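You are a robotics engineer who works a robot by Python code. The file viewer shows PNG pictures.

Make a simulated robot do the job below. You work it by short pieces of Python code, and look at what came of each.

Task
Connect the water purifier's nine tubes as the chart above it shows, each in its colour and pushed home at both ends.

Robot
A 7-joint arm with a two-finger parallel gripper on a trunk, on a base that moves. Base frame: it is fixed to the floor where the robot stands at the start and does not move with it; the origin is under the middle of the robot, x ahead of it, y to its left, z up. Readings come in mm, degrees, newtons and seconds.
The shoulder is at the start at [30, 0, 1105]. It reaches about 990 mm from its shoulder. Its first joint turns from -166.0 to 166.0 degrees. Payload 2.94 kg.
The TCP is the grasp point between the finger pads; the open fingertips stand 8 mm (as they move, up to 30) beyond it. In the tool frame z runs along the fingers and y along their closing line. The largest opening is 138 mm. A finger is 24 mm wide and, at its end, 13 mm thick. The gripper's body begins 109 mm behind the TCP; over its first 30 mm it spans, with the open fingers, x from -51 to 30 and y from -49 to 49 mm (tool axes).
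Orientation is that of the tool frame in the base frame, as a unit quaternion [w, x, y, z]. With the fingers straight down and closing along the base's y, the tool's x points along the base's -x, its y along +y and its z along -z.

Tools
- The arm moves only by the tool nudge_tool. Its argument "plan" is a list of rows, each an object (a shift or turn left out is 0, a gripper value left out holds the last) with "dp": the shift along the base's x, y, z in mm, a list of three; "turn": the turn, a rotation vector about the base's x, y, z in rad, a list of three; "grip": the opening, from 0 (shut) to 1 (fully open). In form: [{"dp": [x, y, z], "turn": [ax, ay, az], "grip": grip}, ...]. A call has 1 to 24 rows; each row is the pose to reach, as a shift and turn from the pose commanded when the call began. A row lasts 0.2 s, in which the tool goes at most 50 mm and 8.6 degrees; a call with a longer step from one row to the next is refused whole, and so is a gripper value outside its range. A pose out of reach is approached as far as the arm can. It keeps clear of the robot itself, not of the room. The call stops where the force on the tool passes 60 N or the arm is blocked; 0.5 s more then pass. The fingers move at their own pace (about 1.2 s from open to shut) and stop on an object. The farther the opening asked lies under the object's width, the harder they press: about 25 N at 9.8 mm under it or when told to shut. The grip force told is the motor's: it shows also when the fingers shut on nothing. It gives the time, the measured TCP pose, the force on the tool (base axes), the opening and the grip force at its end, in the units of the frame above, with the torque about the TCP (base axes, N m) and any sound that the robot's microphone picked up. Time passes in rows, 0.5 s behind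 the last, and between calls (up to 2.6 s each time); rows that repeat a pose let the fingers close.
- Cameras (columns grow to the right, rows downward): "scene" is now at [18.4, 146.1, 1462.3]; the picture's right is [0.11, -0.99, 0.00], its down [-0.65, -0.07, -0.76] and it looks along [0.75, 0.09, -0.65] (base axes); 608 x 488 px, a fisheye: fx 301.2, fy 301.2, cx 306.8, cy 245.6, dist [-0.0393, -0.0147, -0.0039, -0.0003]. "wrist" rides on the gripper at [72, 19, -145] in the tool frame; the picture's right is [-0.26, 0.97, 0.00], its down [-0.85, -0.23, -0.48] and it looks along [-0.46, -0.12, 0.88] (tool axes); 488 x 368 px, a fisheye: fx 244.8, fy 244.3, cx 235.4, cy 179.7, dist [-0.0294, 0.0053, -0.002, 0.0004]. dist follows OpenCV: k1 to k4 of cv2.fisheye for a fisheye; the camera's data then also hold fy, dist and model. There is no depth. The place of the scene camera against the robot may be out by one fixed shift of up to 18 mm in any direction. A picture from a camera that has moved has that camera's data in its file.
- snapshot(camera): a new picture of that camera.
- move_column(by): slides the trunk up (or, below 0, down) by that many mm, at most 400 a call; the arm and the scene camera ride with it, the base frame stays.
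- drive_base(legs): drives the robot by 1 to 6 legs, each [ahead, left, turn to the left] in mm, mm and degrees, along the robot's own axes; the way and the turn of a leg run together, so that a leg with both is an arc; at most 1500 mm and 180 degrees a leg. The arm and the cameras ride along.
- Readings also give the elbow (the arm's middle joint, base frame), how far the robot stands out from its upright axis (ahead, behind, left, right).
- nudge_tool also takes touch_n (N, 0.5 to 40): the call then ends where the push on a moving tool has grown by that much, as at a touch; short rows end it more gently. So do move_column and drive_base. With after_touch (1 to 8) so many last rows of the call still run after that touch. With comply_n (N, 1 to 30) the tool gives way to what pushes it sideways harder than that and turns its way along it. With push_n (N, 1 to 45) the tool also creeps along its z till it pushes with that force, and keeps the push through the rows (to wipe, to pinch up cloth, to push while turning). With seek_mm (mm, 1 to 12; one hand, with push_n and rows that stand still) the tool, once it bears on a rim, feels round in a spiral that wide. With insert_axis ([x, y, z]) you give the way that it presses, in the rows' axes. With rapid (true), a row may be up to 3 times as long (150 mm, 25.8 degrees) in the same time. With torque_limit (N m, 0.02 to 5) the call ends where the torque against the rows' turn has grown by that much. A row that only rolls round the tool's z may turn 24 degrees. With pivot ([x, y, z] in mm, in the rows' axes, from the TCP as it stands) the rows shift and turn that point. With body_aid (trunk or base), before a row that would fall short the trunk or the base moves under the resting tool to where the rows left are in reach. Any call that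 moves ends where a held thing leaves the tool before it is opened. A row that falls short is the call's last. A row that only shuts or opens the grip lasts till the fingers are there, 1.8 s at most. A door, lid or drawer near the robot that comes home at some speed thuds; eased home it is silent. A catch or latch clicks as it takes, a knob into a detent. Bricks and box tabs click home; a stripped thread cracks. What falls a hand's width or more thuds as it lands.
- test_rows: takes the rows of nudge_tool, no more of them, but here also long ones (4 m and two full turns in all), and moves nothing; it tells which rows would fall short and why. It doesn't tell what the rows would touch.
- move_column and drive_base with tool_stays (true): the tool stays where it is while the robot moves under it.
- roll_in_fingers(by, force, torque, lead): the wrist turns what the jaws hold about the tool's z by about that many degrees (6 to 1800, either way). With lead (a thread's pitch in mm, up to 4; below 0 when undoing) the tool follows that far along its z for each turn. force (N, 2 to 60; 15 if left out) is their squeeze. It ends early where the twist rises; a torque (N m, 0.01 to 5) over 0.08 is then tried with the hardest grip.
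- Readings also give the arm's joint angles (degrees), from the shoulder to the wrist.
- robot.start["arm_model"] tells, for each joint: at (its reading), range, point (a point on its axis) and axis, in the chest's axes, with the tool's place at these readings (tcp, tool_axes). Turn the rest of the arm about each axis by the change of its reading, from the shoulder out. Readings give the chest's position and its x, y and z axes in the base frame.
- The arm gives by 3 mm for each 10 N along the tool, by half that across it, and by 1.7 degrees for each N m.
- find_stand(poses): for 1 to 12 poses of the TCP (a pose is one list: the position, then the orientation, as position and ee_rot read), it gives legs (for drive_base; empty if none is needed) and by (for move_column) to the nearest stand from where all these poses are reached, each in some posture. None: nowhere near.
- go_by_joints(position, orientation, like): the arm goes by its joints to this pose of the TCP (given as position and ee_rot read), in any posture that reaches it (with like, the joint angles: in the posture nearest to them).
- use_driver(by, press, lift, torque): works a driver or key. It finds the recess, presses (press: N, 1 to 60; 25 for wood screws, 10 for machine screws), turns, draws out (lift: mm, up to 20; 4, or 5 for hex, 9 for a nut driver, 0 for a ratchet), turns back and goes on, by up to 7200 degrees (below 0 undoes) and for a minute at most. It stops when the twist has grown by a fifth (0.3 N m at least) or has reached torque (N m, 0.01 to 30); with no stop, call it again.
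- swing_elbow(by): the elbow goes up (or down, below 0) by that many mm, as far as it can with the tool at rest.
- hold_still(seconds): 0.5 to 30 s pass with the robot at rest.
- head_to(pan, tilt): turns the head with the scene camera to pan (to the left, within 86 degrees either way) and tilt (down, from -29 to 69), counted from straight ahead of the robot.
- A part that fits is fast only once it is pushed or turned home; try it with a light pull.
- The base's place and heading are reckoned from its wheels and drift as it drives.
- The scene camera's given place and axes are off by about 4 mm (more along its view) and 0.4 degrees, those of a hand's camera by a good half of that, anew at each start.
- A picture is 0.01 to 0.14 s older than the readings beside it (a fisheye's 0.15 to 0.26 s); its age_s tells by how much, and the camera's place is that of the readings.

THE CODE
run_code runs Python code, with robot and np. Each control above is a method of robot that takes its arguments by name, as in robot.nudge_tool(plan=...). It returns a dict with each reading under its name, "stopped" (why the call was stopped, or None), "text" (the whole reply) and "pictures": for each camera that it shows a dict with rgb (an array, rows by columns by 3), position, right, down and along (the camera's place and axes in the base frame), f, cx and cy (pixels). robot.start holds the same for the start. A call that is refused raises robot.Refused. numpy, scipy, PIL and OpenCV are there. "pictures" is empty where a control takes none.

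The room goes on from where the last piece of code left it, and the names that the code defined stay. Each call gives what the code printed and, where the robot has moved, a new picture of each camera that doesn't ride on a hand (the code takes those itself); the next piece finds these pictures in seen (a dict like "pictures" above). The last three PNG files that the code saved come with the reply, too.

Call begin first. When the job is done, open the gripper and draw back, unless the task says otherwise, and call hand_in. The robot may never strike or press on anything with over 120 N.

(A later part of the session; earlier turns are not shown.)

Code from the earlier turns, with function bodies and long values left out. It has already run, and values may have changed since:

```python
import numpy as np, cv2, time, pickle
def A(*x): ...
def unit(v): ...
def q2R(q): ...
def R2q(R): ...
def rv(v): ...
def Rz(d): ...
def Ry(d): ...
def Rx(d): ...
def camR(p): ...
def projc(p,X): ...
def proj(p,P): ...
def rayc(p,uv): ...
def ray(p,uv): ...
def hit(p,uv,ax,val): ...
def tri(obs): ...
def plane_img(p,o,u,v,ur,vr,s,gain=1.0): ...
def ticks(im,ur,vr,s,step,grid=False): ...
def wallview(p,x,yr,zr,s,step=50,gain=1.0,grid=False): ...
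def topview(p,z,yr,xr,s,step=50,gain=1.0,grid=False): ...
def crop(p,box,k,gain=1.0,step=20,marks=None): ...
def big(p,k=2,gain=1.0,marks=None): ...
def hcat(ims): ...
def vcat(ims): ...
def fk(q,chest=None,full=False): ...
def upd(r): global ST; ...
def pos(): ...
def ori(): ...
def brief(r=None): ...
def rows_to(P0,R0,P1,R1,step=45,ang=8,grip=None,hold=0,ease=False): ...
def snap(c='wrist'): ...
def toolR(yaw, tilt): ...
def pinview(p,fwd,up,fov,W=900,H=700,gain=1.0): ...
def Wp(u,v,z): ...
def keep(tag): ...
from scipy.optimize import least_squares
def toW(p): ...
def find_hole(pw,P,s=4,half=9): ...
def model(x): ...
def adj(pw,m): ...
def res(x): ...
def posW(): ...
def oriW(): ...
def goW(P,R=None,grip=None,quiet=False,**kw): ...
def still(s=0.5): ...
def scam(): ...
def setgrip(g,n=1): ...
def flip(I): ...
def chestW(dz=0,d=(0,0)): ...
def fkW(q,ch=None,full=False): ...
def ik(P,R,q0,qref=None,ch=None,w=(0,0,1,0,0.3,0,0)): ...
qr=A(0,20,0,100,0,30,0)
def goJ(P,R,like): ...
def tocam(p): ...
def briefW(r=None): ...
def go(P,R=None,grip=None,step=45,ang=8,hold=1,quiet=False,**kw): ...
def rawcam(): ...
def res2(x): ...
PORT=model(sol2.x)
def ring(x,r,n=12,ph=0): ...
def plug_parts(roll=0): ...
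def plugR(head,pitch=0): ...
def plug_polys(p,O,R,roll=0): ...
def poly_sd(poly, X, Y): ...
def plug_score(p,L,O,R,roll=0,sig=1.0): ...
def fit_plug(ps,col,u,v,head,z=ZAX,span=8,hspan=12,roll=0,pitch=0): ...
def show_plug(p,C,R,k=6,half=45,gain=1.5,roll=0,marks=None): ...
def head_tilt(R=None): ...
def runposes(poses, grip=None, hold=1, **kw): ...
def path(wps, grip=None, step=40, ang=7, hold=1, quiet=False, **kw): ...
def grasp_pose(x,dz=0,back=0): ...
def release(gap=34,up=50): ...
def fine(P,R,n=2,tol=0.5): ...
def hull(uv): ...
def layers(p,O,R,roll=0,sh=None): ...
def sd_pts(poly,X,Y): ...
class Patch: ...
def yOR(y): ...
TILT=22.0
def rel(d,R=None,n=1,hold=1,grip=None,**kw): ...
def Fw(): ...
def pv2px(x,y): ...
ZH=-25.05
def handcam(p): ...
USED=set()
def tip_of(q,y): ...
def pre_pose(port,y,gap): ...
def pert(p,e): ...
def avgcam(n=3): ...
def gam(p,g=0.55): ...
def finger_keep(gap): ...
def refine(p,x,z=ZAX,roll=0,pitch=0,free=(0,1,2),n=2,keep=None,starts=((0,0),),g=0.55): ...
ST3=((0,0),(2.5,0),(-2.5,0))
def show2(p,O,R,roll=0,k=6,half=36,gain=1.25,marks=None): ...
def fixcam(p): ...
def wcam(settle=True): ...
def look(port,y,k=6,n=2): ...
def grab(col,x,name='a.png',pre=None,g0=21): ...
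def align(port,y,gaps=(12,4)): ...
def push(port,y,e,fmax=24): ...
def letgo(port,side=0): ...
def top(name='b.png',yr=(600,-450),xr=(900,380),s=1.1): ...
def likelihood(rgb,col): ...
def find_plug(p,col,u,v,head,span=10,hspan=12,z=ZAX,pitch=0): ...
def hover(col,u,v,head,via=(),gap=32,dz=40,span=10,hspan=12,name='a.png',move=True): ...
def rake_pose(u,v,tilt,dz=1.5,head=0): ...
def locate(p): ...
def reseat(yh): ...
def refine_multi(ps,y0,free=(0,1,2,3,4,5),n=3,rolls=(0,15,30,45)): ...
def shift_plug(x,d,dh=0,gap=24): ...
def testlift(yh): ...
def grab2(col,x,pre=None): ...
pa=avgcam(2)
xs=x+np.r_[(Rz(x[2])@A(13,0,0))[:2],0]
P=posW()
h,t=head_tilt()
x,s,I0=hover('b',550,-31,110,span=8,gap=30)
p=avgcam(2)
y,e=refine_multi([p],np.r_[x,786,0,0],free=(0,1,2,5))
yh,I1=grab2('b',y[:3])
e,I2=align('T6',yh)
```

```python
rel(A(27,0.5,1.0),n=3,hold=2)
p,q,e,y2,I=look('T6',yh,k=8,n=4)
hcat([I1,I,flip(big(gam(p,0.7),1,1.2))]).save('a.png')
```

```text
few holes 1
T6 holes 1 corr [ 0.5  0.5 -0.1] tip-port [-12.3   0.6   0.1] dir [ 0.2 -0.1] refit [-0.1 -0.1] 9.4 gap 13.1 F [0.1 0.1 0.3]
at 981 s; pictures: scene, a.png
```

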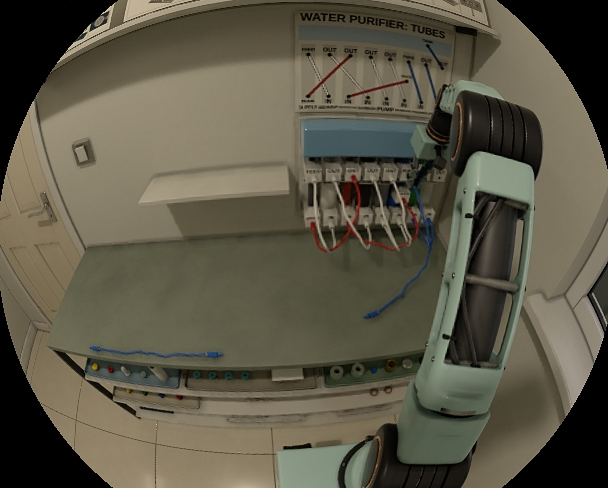

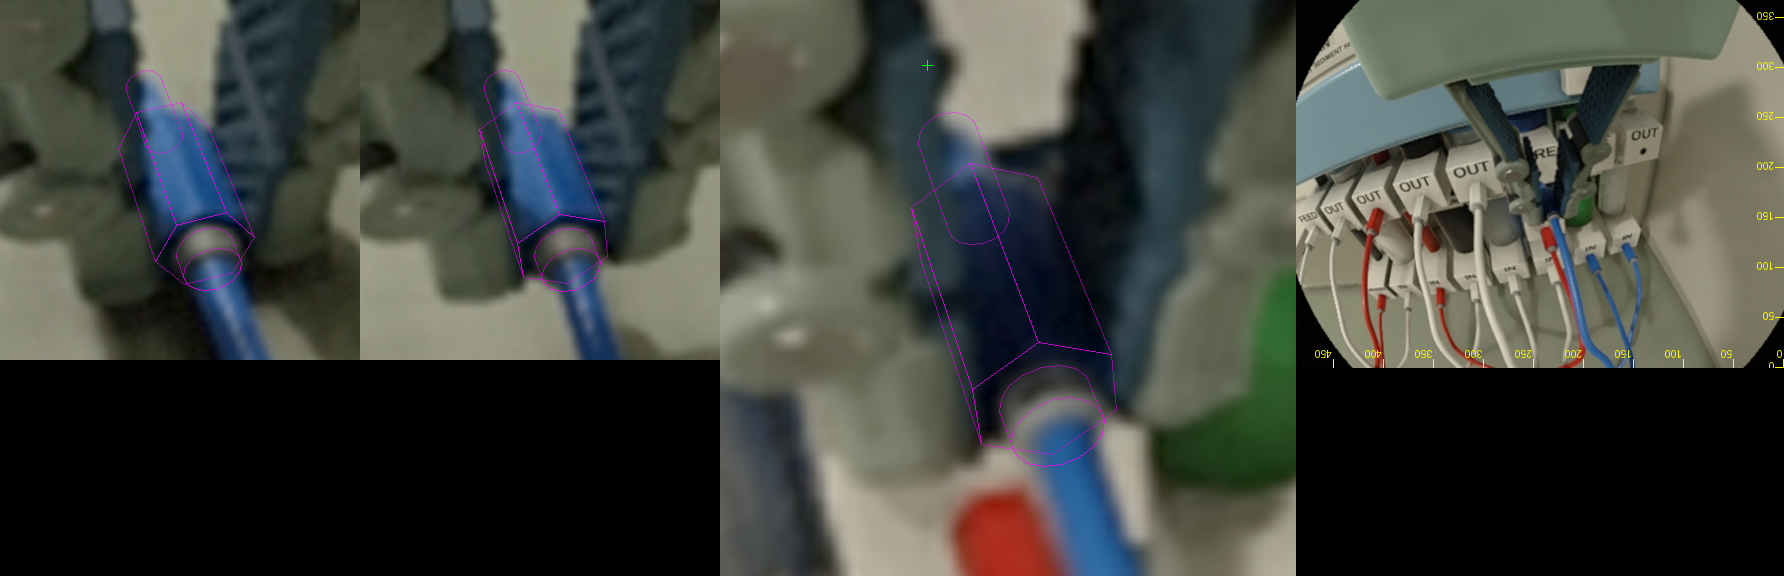

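```python
rel(A(4,0,-5),n=1,hold=2)
p=avgcam(5)
def pitched(y,pt):
    # turn about the collar
    w=y.copy(); w[4]=pt; w[0]=y[0]-15+15*np.cos(np.radians(pt)); w[3]=y[3]+15*np.sin(np.radians(pt)); return w
hcat([show2(handcam(p),*yOR(pitched(yh,pt)),k=9,half=27,gain=1.7) for pt in (0,-2,-4)]+[flip(crop(gam(p,0.5),(215,145,260,199),9,1.3,10))]).save('a.png')
for fr in [(0,1,4),(0,4)]:
    print(refine(handcam(p),yh[:3],z=yh[3],roll=30,free=fr,keep=finger_keep(p['gap']),starts=ST3))
```

```text
(array([  9.95,   0.72,   0.  , -24.15,  -4.86,  30.  ]), 8.703380679542876)
(array([ 10.05,   0.6 ,   0.  , -24.15,  -4.43,  30.  ]), 8.679146892645683)
at 982 s; pictures: scene, a.png
```

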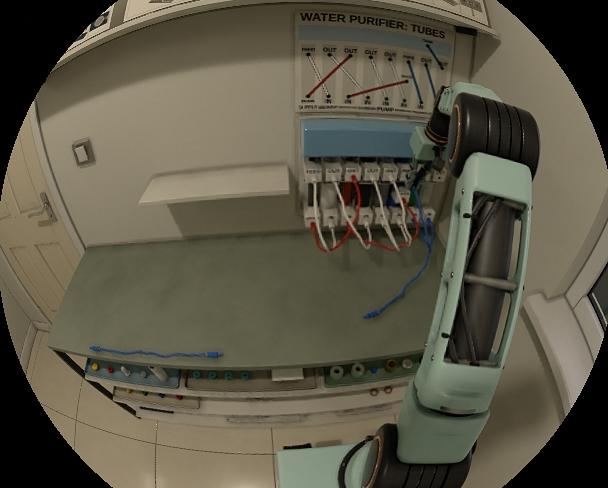

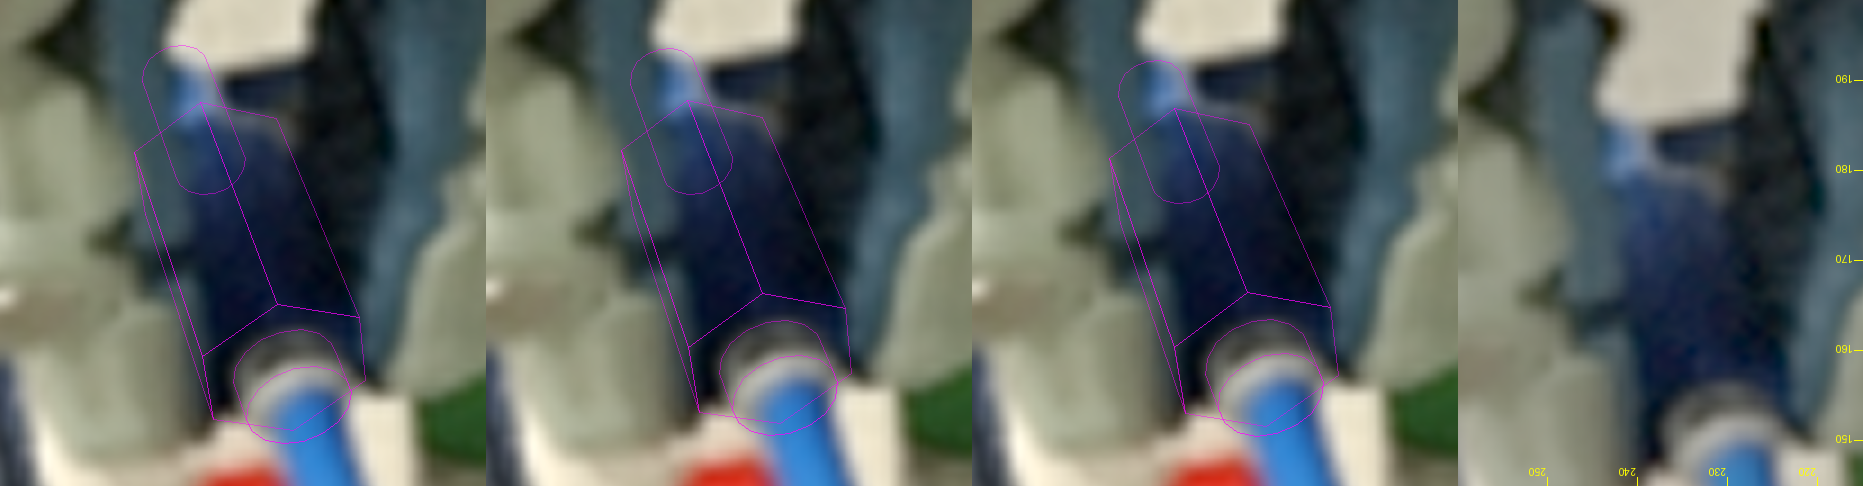

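```python
yh=A(9.5,0.6,0,-23.5,-4.0,30)
rel(A(-6,0,6),R=A(0,-np.radians(4),0),n=2,hold=2)
p,q,e,y2,I=look('T6',yh,k=7,n=3)
rel(A(-4,0,0)-e,n=2,hold=2)
p,q,e,y2,I2=look('T6',yh,k=7,n=3)
hcat([I,I2]).save('a.png')
```

```text
few holes 1
T6 holes 1 corr [ 0.5  0.5 -0.1] tip-port [-15.1   1.    2.1] dir [ 0.2 -0.1] refit [0.3 0. ] 7.5 gap 13.1 F [-0.2  0.1 -0.2]
few holes 1
T6 holes 1 corr [ 0.5  0.5 -0.1] tip-port [-3.2 -0.9  0.4] dir [ 0.1 -0.1] refit [0.1 0. ] 8.0 gap 13.1 F [-0.5  0.1 -0.3]
at 985 s; pictures: scene, a.png
```

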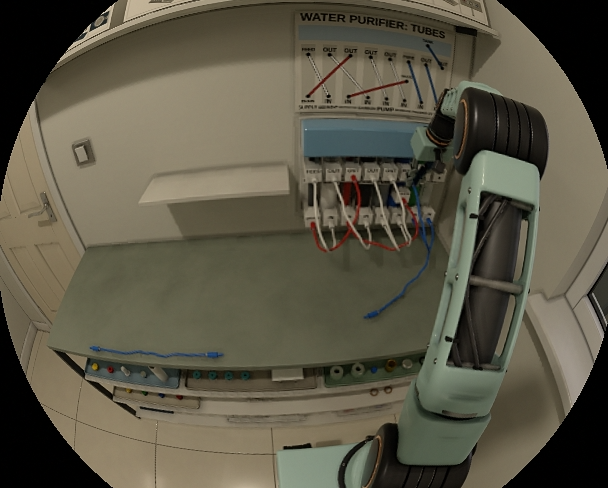

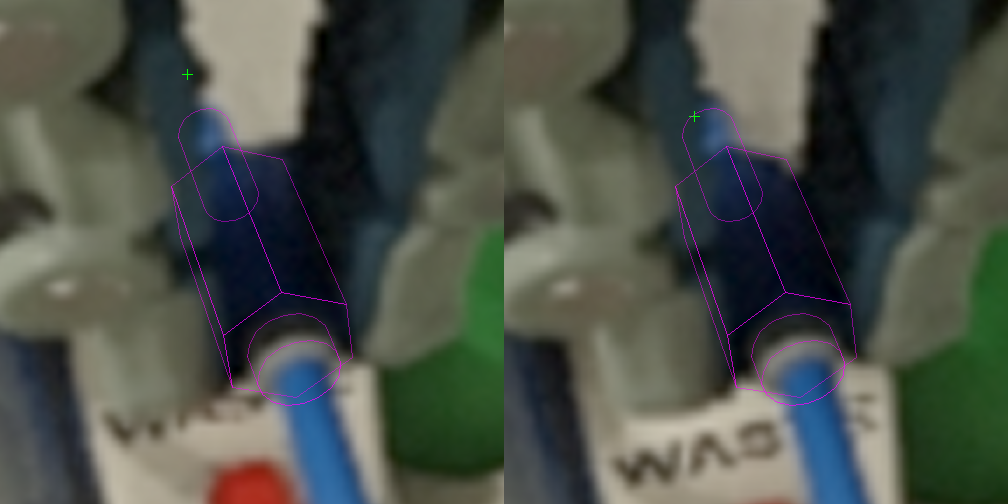

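```python
src25=r'''
def locate(p):
    found=[]
    for n,P in PORT.items():
        if n in USED: continue
        uv=proj(p,P)
        if not(5<uv[0]<483 and 5<uv[1]<363) or unit(P-p['position'])[0]<0.38: continue
        h=find_hole(p,P)
        if h is not None and np.linalg.norm(h-P)<4.0: found.append((n,h))
    e0=A(0.5,0.3,0,0,0,0); e=e0
    if found:
        med=np.median([h-PORT[n] for n,h in found],0)
        found=[(n,proj(p,h)) for n,h in found if np.linalg.norm(h-PORT[n]-med)<2.0]
    if found:
        X=np.array([PORT[n] for n,_ in found]); U=np.array([u for _,u in found])
        e=least_squares(lambda e: np.r_[((proj(pert(p,e),X)-U)/0.2).ravel(),(e-e0)/A(0.8,0.8,0.8,.1,.1,.1)],e0,loss='soft_l1').x
    q=pert(p,e); q['tcp']=p['tcp']+e[:3]; q['R']=rv(np.radians(e[3:]))@p['R']
    return q,[n for n,_ in found],e
'''
open('lib25.py','w').write(src25); exec(src25)
p,q,e,y2,I2=look('T6',yh,k=6,n=3)
if np.hypot(*e[1:])>0.7:
    rel(A(0,-e[1],-e[2]),hold=2); p,q,e,y2,I2=look('T6',yh,k=6,n=3)
I2.save('a.png')
push('T6',yh,e); I=letgo('T6',0)
x,s,I0=hover('b',529,-98,109,via=[(580,-200,1140,10,TILT),(500,-110,1020,70,15),(528,-108,900,109,TILT)],span=8,gap=30)
p=avgcam(2); y,e=refine_multi([p],np.r_[x,786,0,0],free=(0,1,2,5)); print(y,e)
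hcat([I,I0.crop((0,0,488,368)),show2(p,*yOR(y),k=5)]).save('a.png')
```

```text
T6 holes 1 corr [ 0.4  0.3 -0.2] tip-port [-3.3 -1.1  0.4] dir [ 0.1 -0.1] refit [0.1 0. ] 8.2 gap 13.1 F [0.2 0.2 0.2]
T6 holes 2 corr [1.2 0.9 0.8] tip-port [-3.6  0.2  0.5] dir [ 0.2 -0.1] refit [0.1 0.1] 8.3 gap 13.1 F [-0.2  0.3 -0.4]
depth:force 0.0:2 -0.5:3 4.2:5 5.5:4 5.9:7 7.8:10 7.6:12 8.9:15 10.8:12* 11.0:14 11.1:19 side [0.6 1.2]
pull [ 8.1 -1.5 -2.6] gave -1.4 gap 13.1
hex front to face 1.2
plug [529.9 -99.6 106.7] score 0.26 res 4.7 t1011 P [ 532.8 -108.6  850.9] F [-0.1 -0.2  0.1] gap 30.0 gf 0.0 q [31, 43, 10, 98, 11, 55, -139] el [327, -133, 1346] 
[530.05 -99.56 106.63 786.     0.    57.39] 4.573861606933109
at 1012 s; pictures: scene, a.png
```

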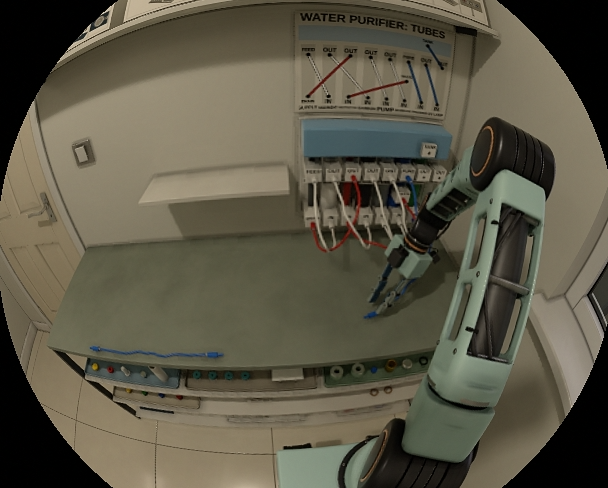

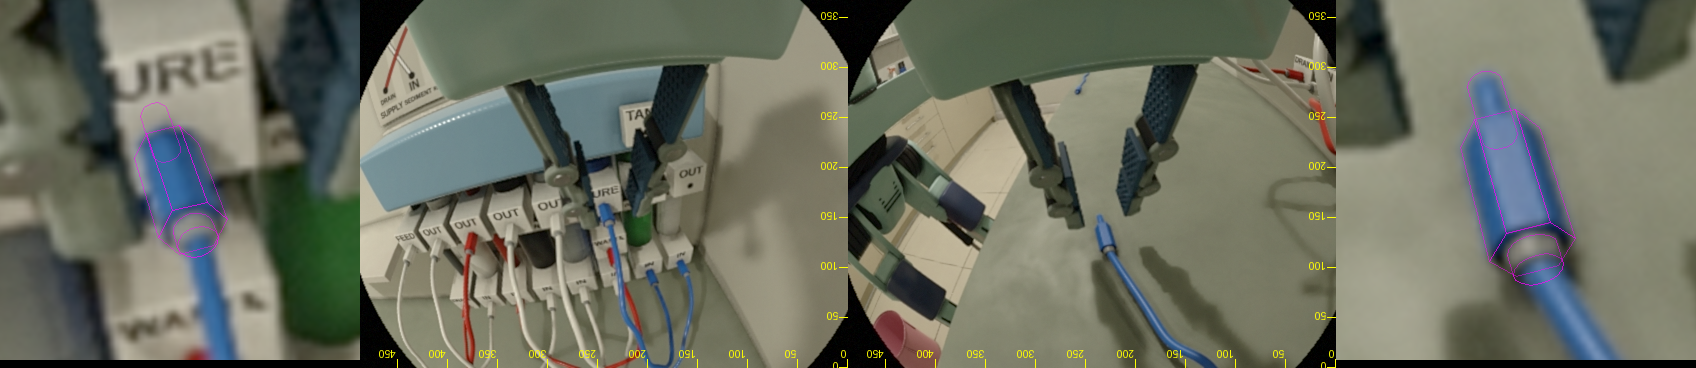

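```python
yh,I1=grab2('b',y[:3])
path([(560,-165,950,85,TILT),(585,-235,1060,40,TILT),(640,-283,1090,0,TILT),pre_pose('T7',yh,25)],step=10,ang=3)
p,q,e,y2,I2=look('T7',yh)
hcat([I1,I2,crop(scam(),(240,130,480,350),2,1.3)]).save('a.png')
```

```text
grab tries 1 open fit [11.4  0.1] F0 [-0.  -0.2  0.3] z 811.2 t1017 P [ 533.6 -112.4  811.2] F [0.  0.1 0.8] gap 15.1 gf 25.2 q [32, 48, 10, 97, 12, 51, -140] el [338, -146, 1324] 
  in hand [11.   0.8] 7.2
  lifted: gap 15.1 -> 15.1 refit [0.1 0.2] 7.2
t1032 P [ 723.6 -282.5 1085.4] F [ 0.2 -0.2 -0.6] gap 15.1 gf 25.0 q [21, 39, -12, 62, 21, 61, -37] el [320, -99, 1367] 
T7 holes 1 corr [ 0.5 -0.6  0.3] tip-port [-24.4  -1.5  -0. ] dir [-0.1  0.2] refit [-1.2  0.2] 6.8 gap 15.1 F [-0.1  0.3  0.3]
at 1032 s; pictures: scene, a.png
```

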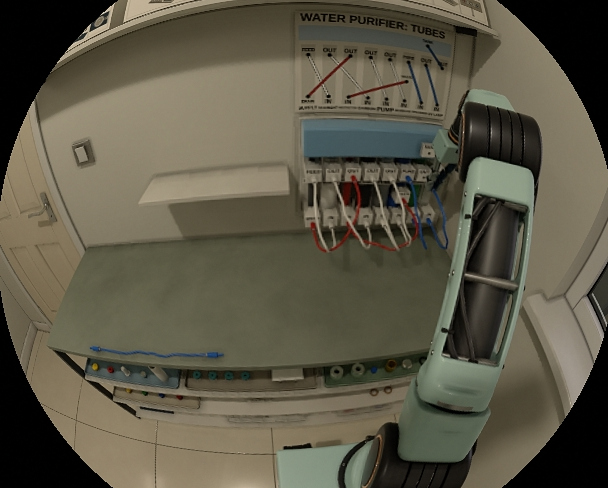

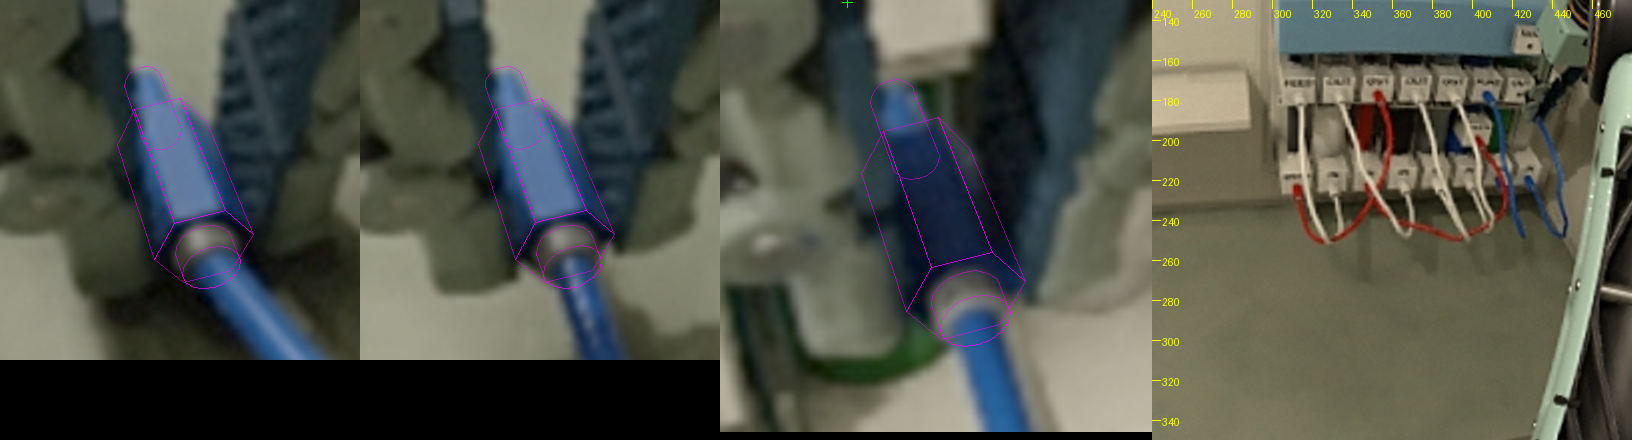

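```python
e,I2=align('T7',yh); I2.save('a.png')
push('T7',yh,e); I=letgo('T7',0)
hcat([I2,I]).save('a.png')
for dz in (0,60,110):
    ch=chestW(dz)
    for nm,P,R in [('T8',A(768,-337,1086),toolR(0,TILT)),('K',A(768,-283,1166),toolR(0,TILT)),('pick a',A(430,345,811),toolR(-90,TILT)),('tail',A(520,-200,830),toolR(150,0))]:
        q0=qr.copy(); q0[6]={'pick a':130,'tail':-150}.get(nm,0)
        q_,e_=ik(P,R,q0,qr,ch); print(dz,nm,np.round(q_),round(e_,1))
```

```text
T7 holes 1 corr [ 0.5 -0.5  0.3] tip-port [-24.4  -1.5  -0.1] dir [-0.1  0.2] refit [-1.4  0.2] 6.7 gap 15.1 F [ 0.1 -0.1 -0.7]
T7 holes 1 corr [0.6 0.6 0.4] tip-port [-11.7   0.7   0. ] dir [-0.2 -0.2] refit [-0.9  0.2] 7.4 gap 15.1 F [ 0.3  0.3 -0.1]
T7 holes 1 corr [0.6 0.4 0.5] tip-port [-4.7 -0.2  0.7] dir [-0.1 -0.3] refit [-1.2  0.4] 7.2 gap 15.1 F [-0.1 -0.1 -0.4]
T7 holes 1 corr [0.6 0.4 0.4] tip-port [-4.7 -0.2  0.6] dir [-0.1 -0.3] refit [-1.1  0.3] 7.3 gap 15.1 F [ 0.1 -0.3  0.1]
depth:force -0.3:4 -0.7:8 2.9:4 5.2:4 6.9:6 7.9:9 9.2:11 8.6:13 12.3:11* 13.7:12 13.9:16 14.1:20 side [2.2 0.3]
pull [ 7.6 -3.2 -0. ] gave 1.5 gap 15.1
hex front to face 1.1
0 T8 [ 30.  57.   1.  28.  10.  76. -31.] 0.0
0 K [ 26.  56.   1.  16.   9.  88. -25.] 0.0
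0 pick a [-54.  52.  -1.  87. -14.  60. 152.] 0.0
0 tail [  27.   38.    3.  108.   -4.   34. -172.] 0.0
60 T8 [ 31.  55.   1.  41.  11.  65. -33.] 0.0
60 K [ 26.  48.   1.  41.   9.  71. -28.] 0.0
60 pick a [-54.  59.  -1.  85. -15.  55. 153.] 0.0
60 tail [  27.   46.    2.  107.   -4.   28. -172.] 0.0
110 T8 [ 31.  56.   1.  47.  12.  58. -35.] 0.0
110 K [ 26.  48.   1.  50.  10.  62. -29.] 0.0
110 pick a [-54.  65.  -2.  81. -15.  52. 154.] 0.0
110 tail [  26.   52.    2.  105.   -4.   23. -172.] 0.0
at 1057 s; pictures: scene, a.png
```

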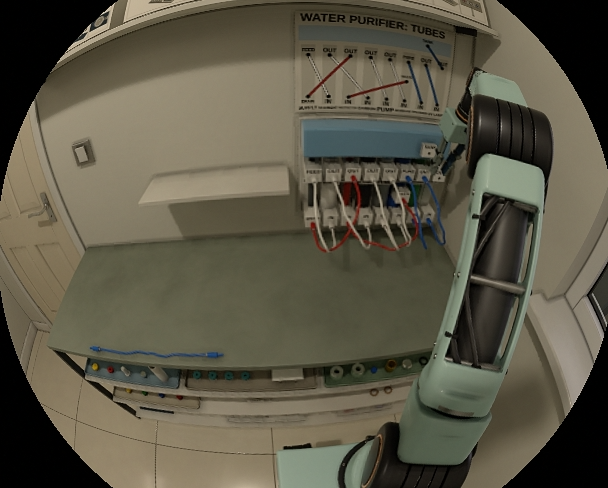

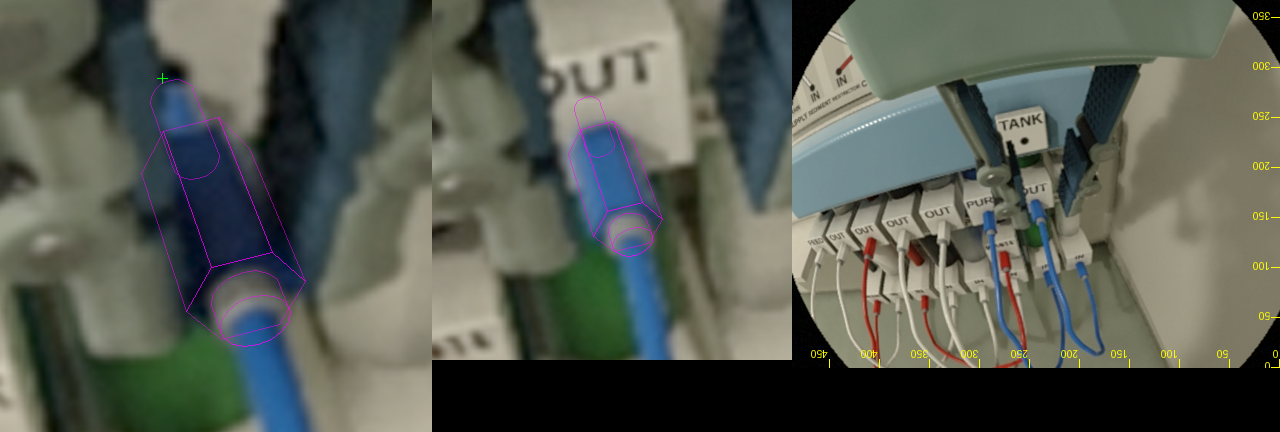

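```python
path([(600,-220,1140,0,TILT),(520,0,1060,-30,15),(450,300,930,-85,TILT)],grip=32/138)
x,s,I0=hover('b',433,331,-90,span=10)
p=avgcam(2); y,e=refine_multi([p],np.r_[x,786,0,0],free=(0,1,2,5)); print(y,e)
```

```text
t1061 P [449.6 299.8 928.5] F [-0.2  0.  -0.3] gap 32.2 gf 0.1 q [-45, 36, 5, 93, -20, 68, 145] el [258, 171, 1375] 
plug [435.  330.4 -88.2] score 0.27 res 4.4 t1063 P [432.9 343.5 853. ] F [ 0.4 -0.   0.1] gap 32.2 gf 0.0 q [-50, 48, 4, 87, -18, 64, 153] el [277, 221, 1324] 
[435.03 330.3  -88.15 786.     0.     0.28] 4.485186204999488
at 1063 s; pictures: scene, a.png
```

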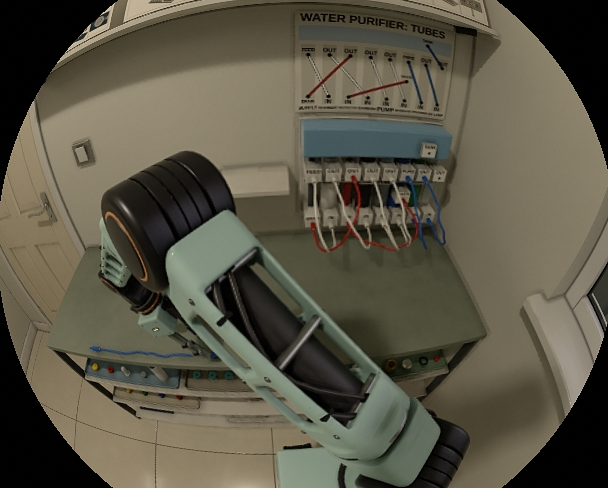

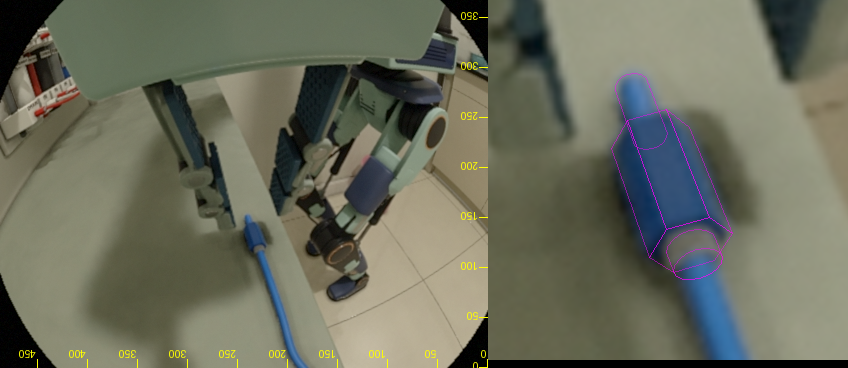

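```python
yh,p0,p1,I1=grab('b',y[:3])
P=posW()
path([(P[0]+2,P[1]-2,821,-88,TILT),(460,310,835,-82,TILT),(490,280,835,-88,TILT)],step=6,ang=3)
path([(530,150,850,-85,TILT),(530,-50,900,-88,TILT),(530,-150,1030,-85,TILT),(540,-230,1130,-70,TILT),(560,-270,1175,-45,TILT),(586,-290,1175,-12,TILT)],step=12,ang=3)
still(2.0); s=scam(); p=avgcam(2)
y2,err=refine(handcam(p),yh[:3],z=ZH,free=(0,1),keep=finger_keep(p['gap']),starts=ST3); print(y2,err)
hcat([I1,show2(handcam(p),*yOR(yh),k=5),flip(big(gam(p,0.7),1,1.2)),crop(s,(300,130,540,370),2,1.3)]).save('a.png')
```

```text
grab tries 1 open fit [12.8  0.6] F0 [0.4 0.2 0.3] z 811.9 t1069 P [434.7 344.5 812. ] F [-0.1 -0.  -0.2] gap 15.5 gf 24.7 q [-51, 52, 3, 87, -19, 60, 154] el [282, 237, 1303] 
  in hand [12.7  0.8] 6.9
t1073 P [490.9 278.8 833.5] F [ 0.7 -0.8  0.3] gap 15.5 gf 25.3 q [-43, 48, 1, 90, -20, 58, 145] el [301, 198, 1326] 
t1090 P [ 586.4 -288.5 1174.8] F [ 0.5  0.2 -0.5] gap 15.5 gf 24.6 q [29, 16, -6, 83, 12, 62, -26] el [198, -67, 1444] 
[ 12.59   0.86   0.   -25.05   0.     0.  ] 7.778866806846591
at 1095 s; pictures: scene, a.png
```

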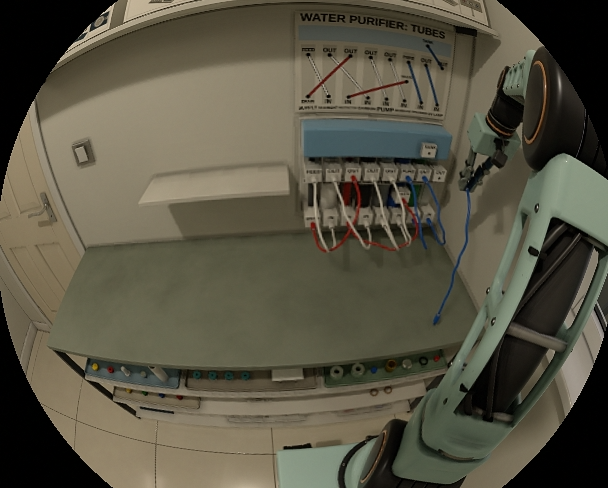

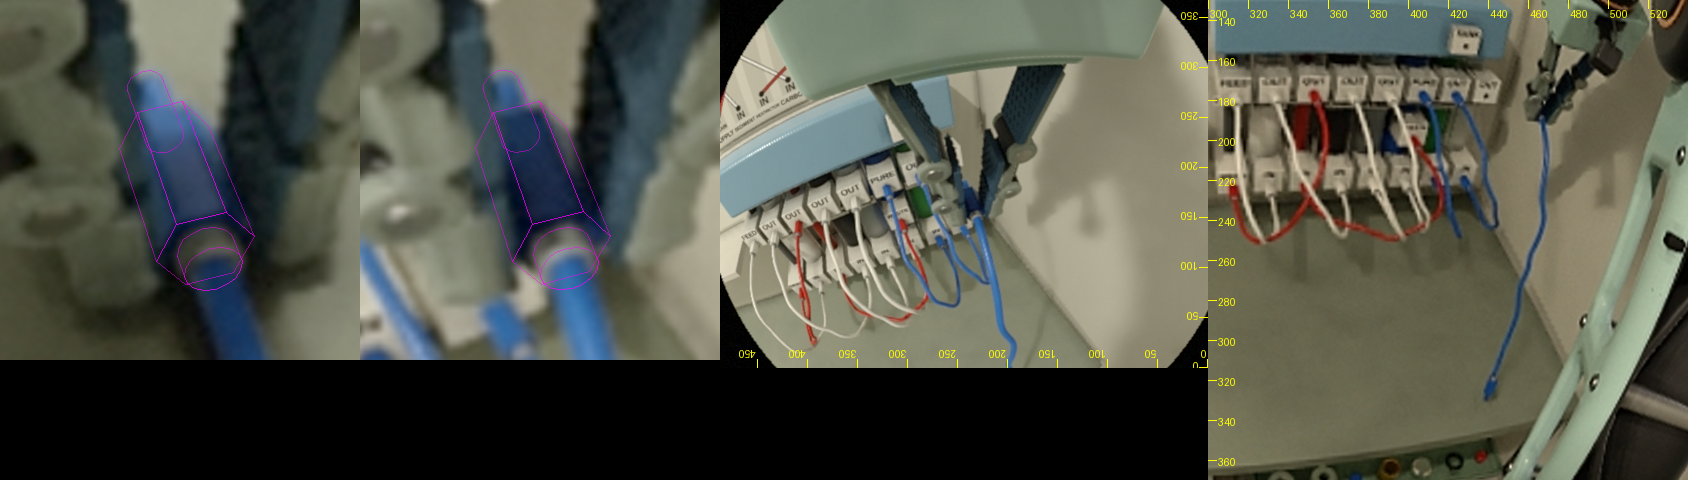

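```python
path([(590,-291,1150,-12,TILT),(640,-315,1115,-8,TILT),(690,-334,1090,0,TILT),pre_pose('T8',yh,25)],step=8,ang=3)
P=pre_pose('T8',yh,14); path([(P[0],P[1]+5,P[2],0,TILT)],step=8,quiet=True)
p,q,e,y2,I2=look('T8',yh)
hcat([I2,flip(big(gam(p,0.7),1,1.2)),crop(scam(),(300,130,540,370),2,1.3)]).save('a.png')
```

```text
t1102 P [ 720.6 -337.1 1086.2] F [ 0.1 -0.  -0.9] gap 15.5 gf 25.1 q [32, 44, -2, 52, 14, 66, -37] el [321, -145, 1343] 
T8 holes 0 corr [0.5 0.3 0. ] tip-port [-12.7   5.2  -0.5] dir [-0.2  0.1] refit [0.3 0.1] 7.8 gap 15.5 F [-0.  -0.4 -0.2]
at 1103 s; pictures: scene, a.png
```

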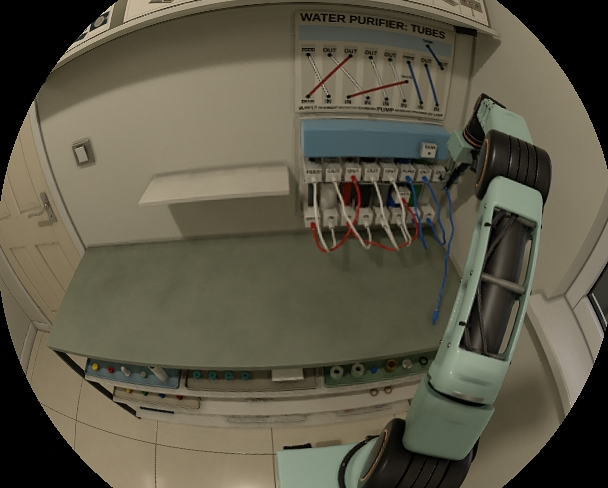

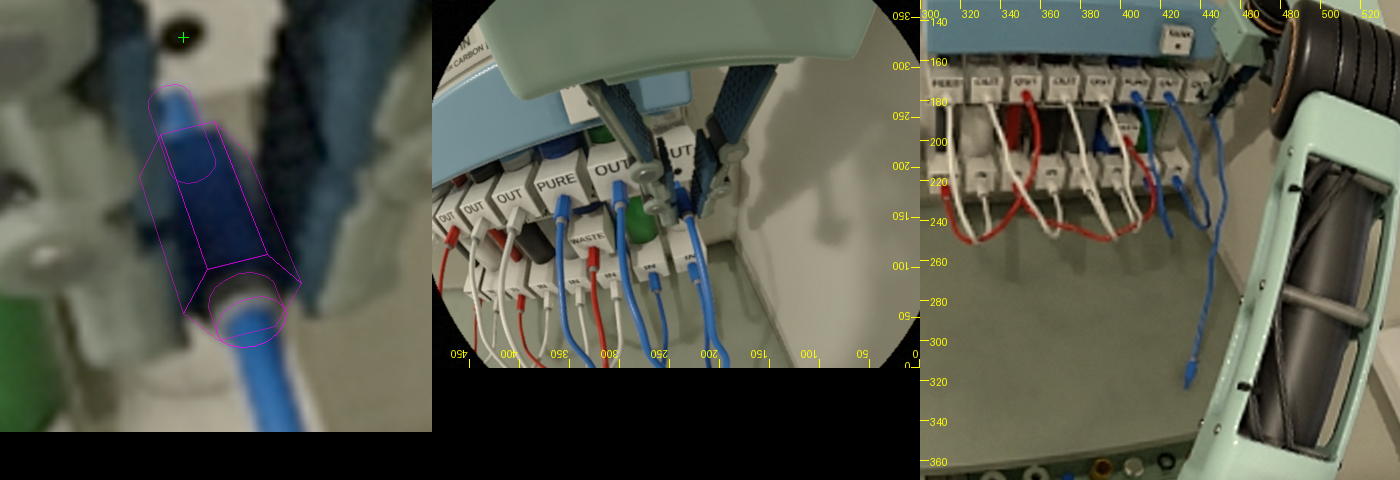

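```python
rel(A(-4,0,0.8)-e,n=2,hold=2)
p,q,e,y2,I2=look('T8',yh); I2.save('a.png')
e[2]-=0.8
if np.hypot(*e[1:])>1.6: raise RuntimeError('recheck')
push('T8',yh,e); I=letgo('T8',10)
hcat([I2,I,crop(scam(),(300,130,540,370),2,1.3)]).save('a.png')
```

```text
T8 holes 0 corr [0.5 0.3 0. ] tip-port [-5.2  0.6 -0.3] dir [-0.2  0.1] refit [0.5 0.1] 7.7 gap 15.5 F [ 0.3  0.1 -0.4]
depth:force 0.6:1 0.4:3 3.2:5 5.2:3 7.1:5 7.1:9 7.6:10 8.1:12 13.4:10* 11.4:12 11.7:16 13.3:19 side [2.  0.5]
pull [ 5.7 -3.1 -0.7] gave 0.6 gap 15.5
hex front to face 1.3
at 1125 s; pictures: scene, a.png
```

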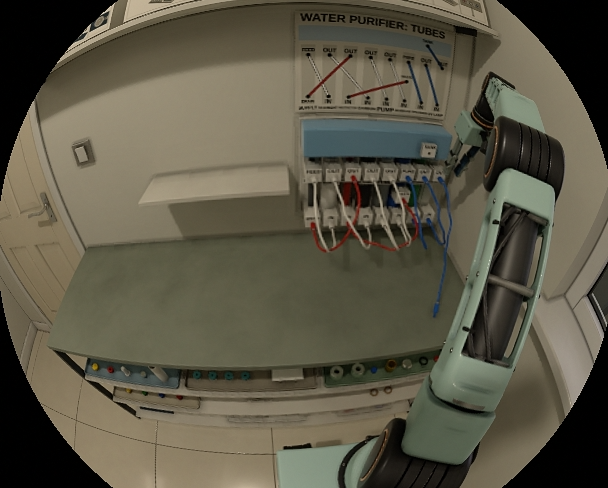

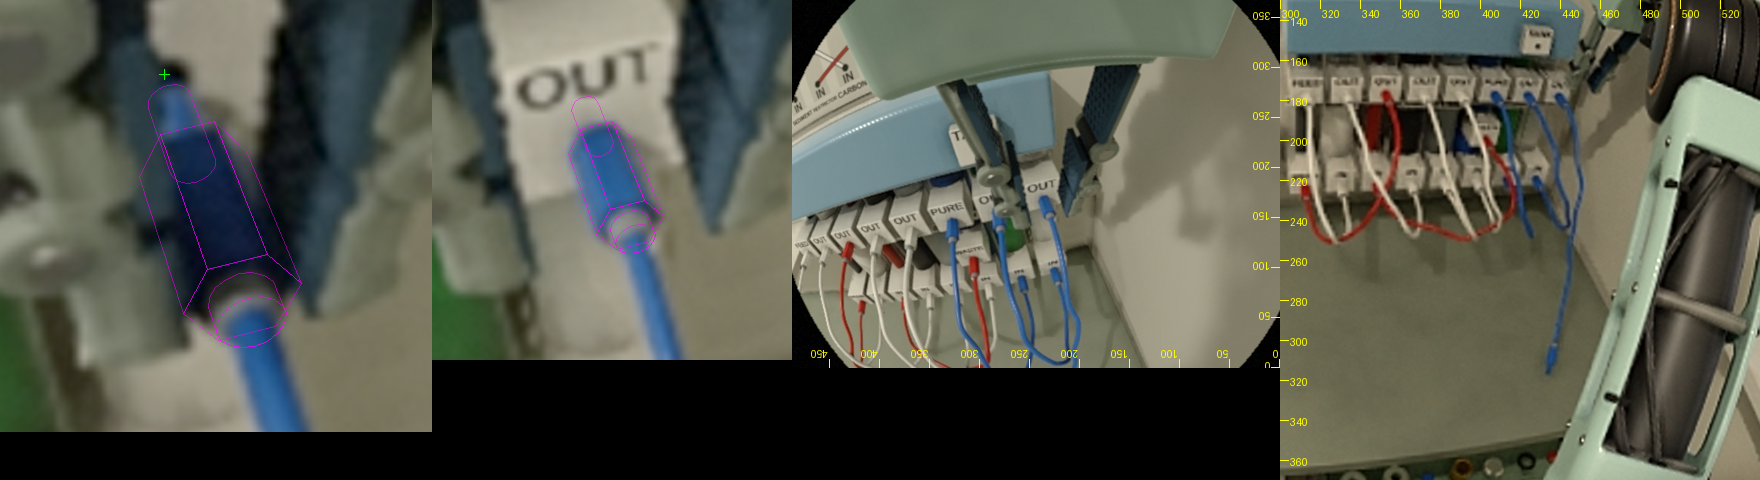

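```python
s=scam(); tip0=hit(s,(434.5,316.5),2,783)-A(3,8,0); print(tip0)
path([(600,-270,1170,0,TILT),(520,-180,1080,-30,15),(480,-170,930,-60,25),(500,-220,860,-70,30)],grip=40/138,step=30)
pa=avgcam(3)
path([(530,-230,860,-95,30)],step=20,quiet=True); pb=avgcam(3)
hcat([flip(big(gam(pa,0.7),2,1.2)),flip(big(gam(pb,0.7),2,1.2))]).save('a.png')
```

```text
[ 490.59 -287.41  783.  ]
t1129 P [ 499.5 -220.9  861.4] F [-0.2 -0.3  0.5] gap 40.0 gf 0.1 q [-11, 33, -28, 128, -59, 12, 115] el [309, 26, 1395]
at 1132 s; pictures: scene, a.png
```

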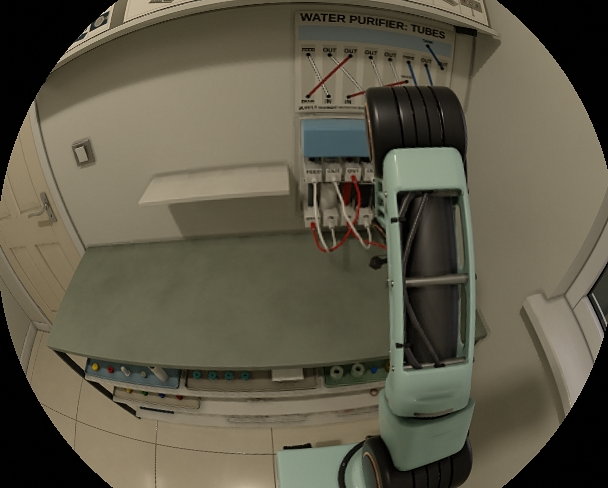

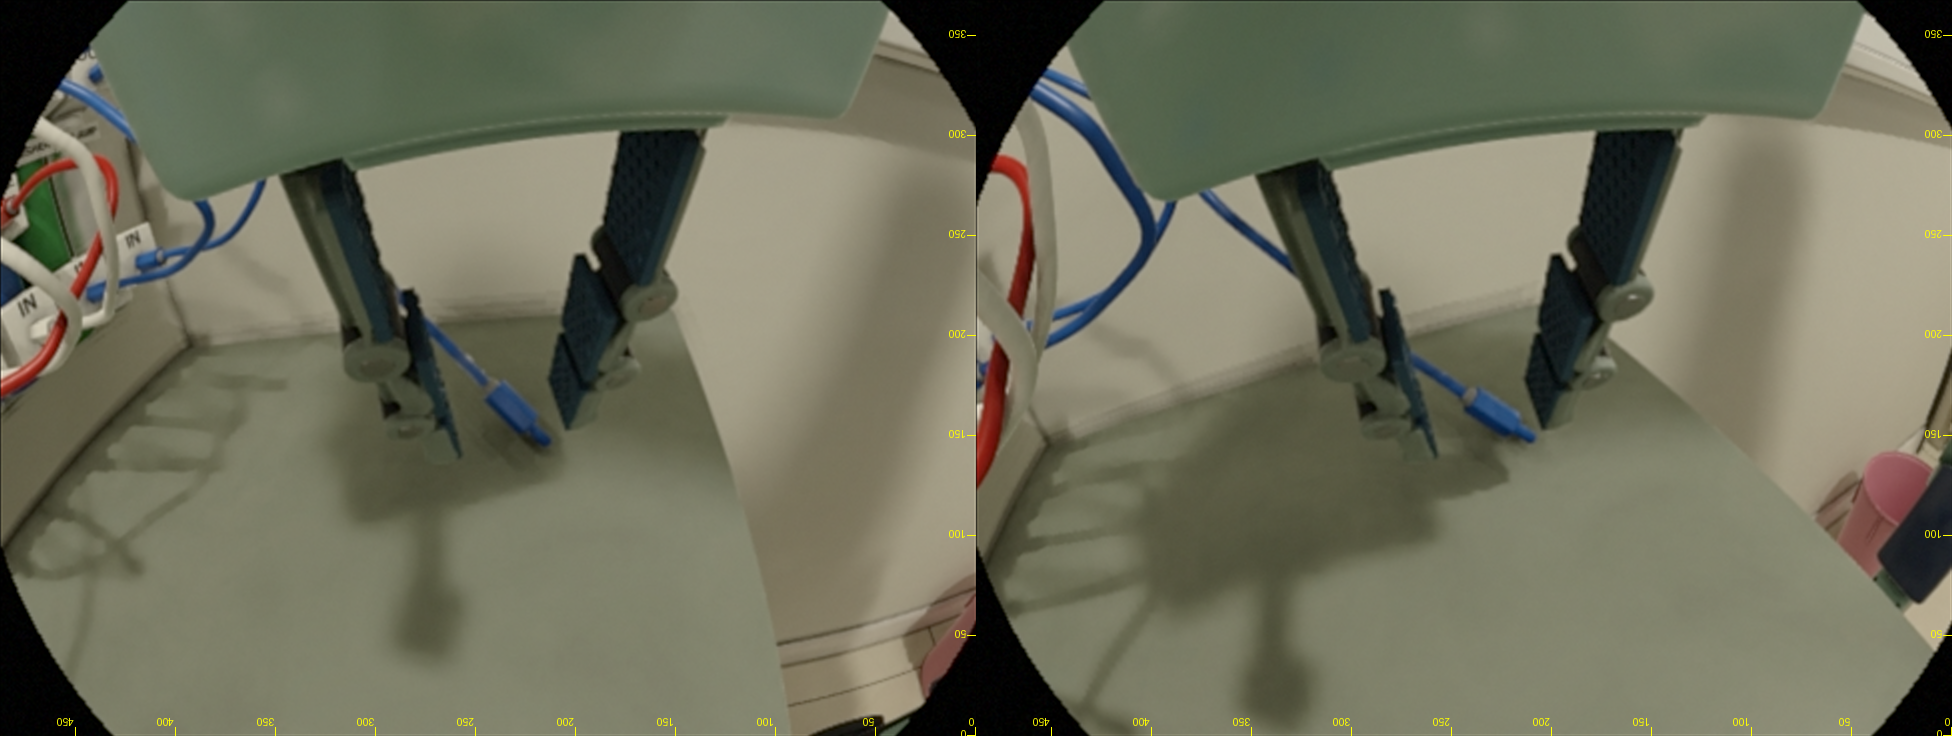

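```python
T,e1=tri([(pa,(213.3,146.3)),(pb,(208.3,148.8))]); C,e2=tri([(pa,(242.3,174.3)),(pb,(240.8,170.8))]); print(T,e1,C,e2,np.linalg.norm(T-C))
path([(500,-230,900,-100,10),(490,-330,900,-120,0)],step=20,quiet=False); pc=avgcam(3)
T=hit(pb,(208.3,148.8),2,782)
dvec=unit(T-C); hd=np.degrees(np.arctan2(dvec[1],dvec[0])); pt=np.degrees(np.arcsin(dvec[2])); c0=T-dvec*28; print(c0,hd,pt)
hcat([show2(p,*yOR(np.r_[c0[:2],hd,c0[2],pt,0]),k=6,half=42) for p in (pa,pb,pc)]+[flip(big(gam(pc,0.7),1,1.2))]).save('a.png')
```

```text
[ 494.99 -275.37  784.28] [0.50245603090996, 0.5050654339765507] [ 521.97 -285.4   814.09] [0.052989473161034174, 0.05557036978623434] 41.44064081253847
t1134 P [ 490.8 -332.   900.7] F [ 0.4 -0.2 -0.3] gap 40.0 gf 0.1 q [40, 36, 0, 96, 0, 48, 80] el [273, -150, 1377] 
[ 512.21 -282.5   802.79] 163.43512162157685 -47.9494280020756
at 1135 s; pictures: scene, a.png
```

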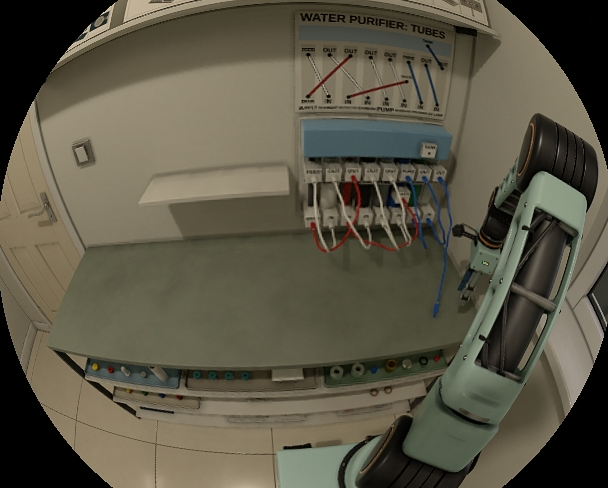

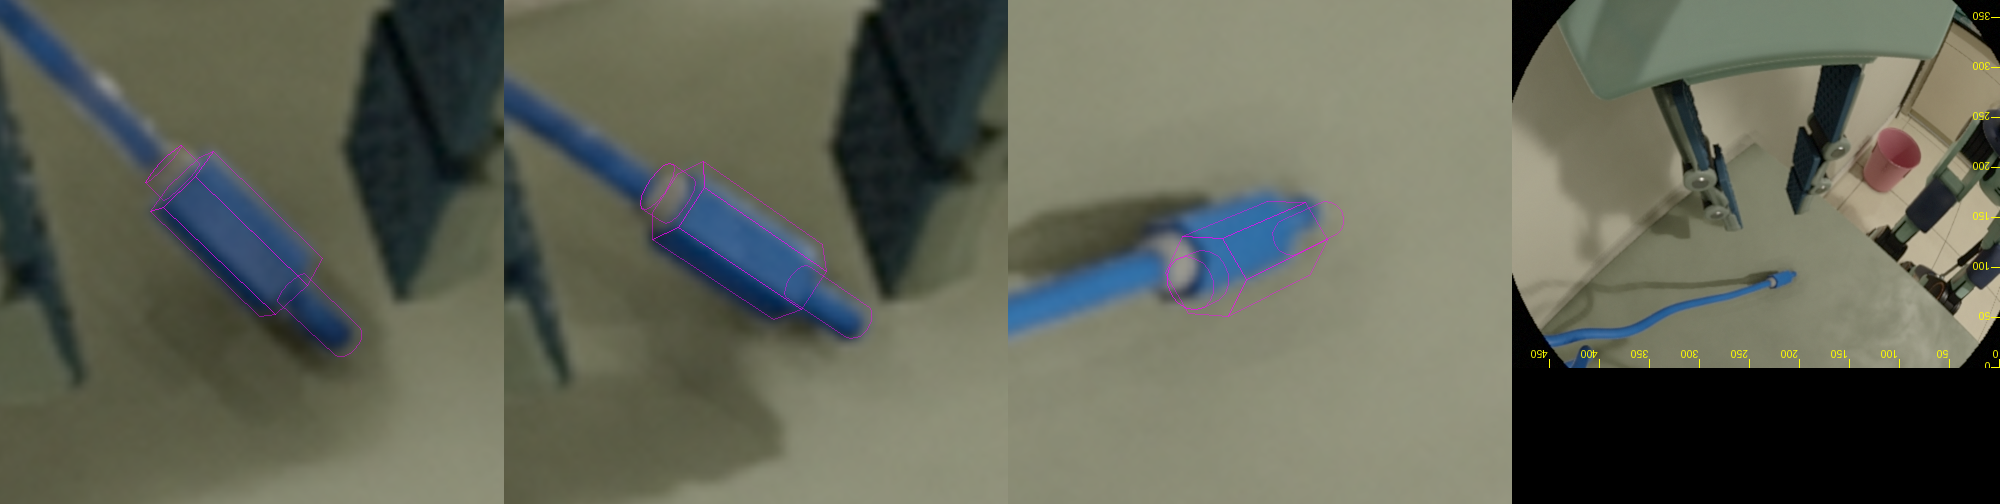

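```python
still(6.0); pd=avgcam(3)
y0=np.r_[c0[0]+2,c0[1]-2.5,hd,c0[2],pt,0]
for ps in ([pa,pb,pc],[pa,pb]):
    y,e=refine_multi(ps,y0); print(y,e)
y,e=refine_multi([pa,pb,pc],y0)
for p in (pa,pb,pc,pd): print(refine_multi([p],y,free=(0,1),rolls=(y[5],)))
hcat([show2(p,*yOR(y),k=6,half=40) for p in (pa,pb,pc,pd)]).save('a.png')
```

```text
[ 513.46 -287.21  159.85  799.33  -46.36   44.6 ] 3.7023878829638517
[ 513.33 -285.41  159.81  800.51  -46.37   45.91] 3.7791113847403497
(array([ 514.13, -287.7 ,  159.85,  799.33,  -46.36,   44.6 ]), 3.2685917230427384)
(array([ 512.83, -286.24,  159.85,  799.33,  -46.36,   44.6 ]), 4.114606313164086)
(array([ 513.72, -287.4 ,  159.85,  799.33,  -46.36,   44.6 ]), 3.1450760746985615)
(array([ 513.76, -287.44,  159.85,  799.33,  -46.36,   44.6 ]), 3.0902283613409782)
at 1141 s; pictures: scene, a.png
```

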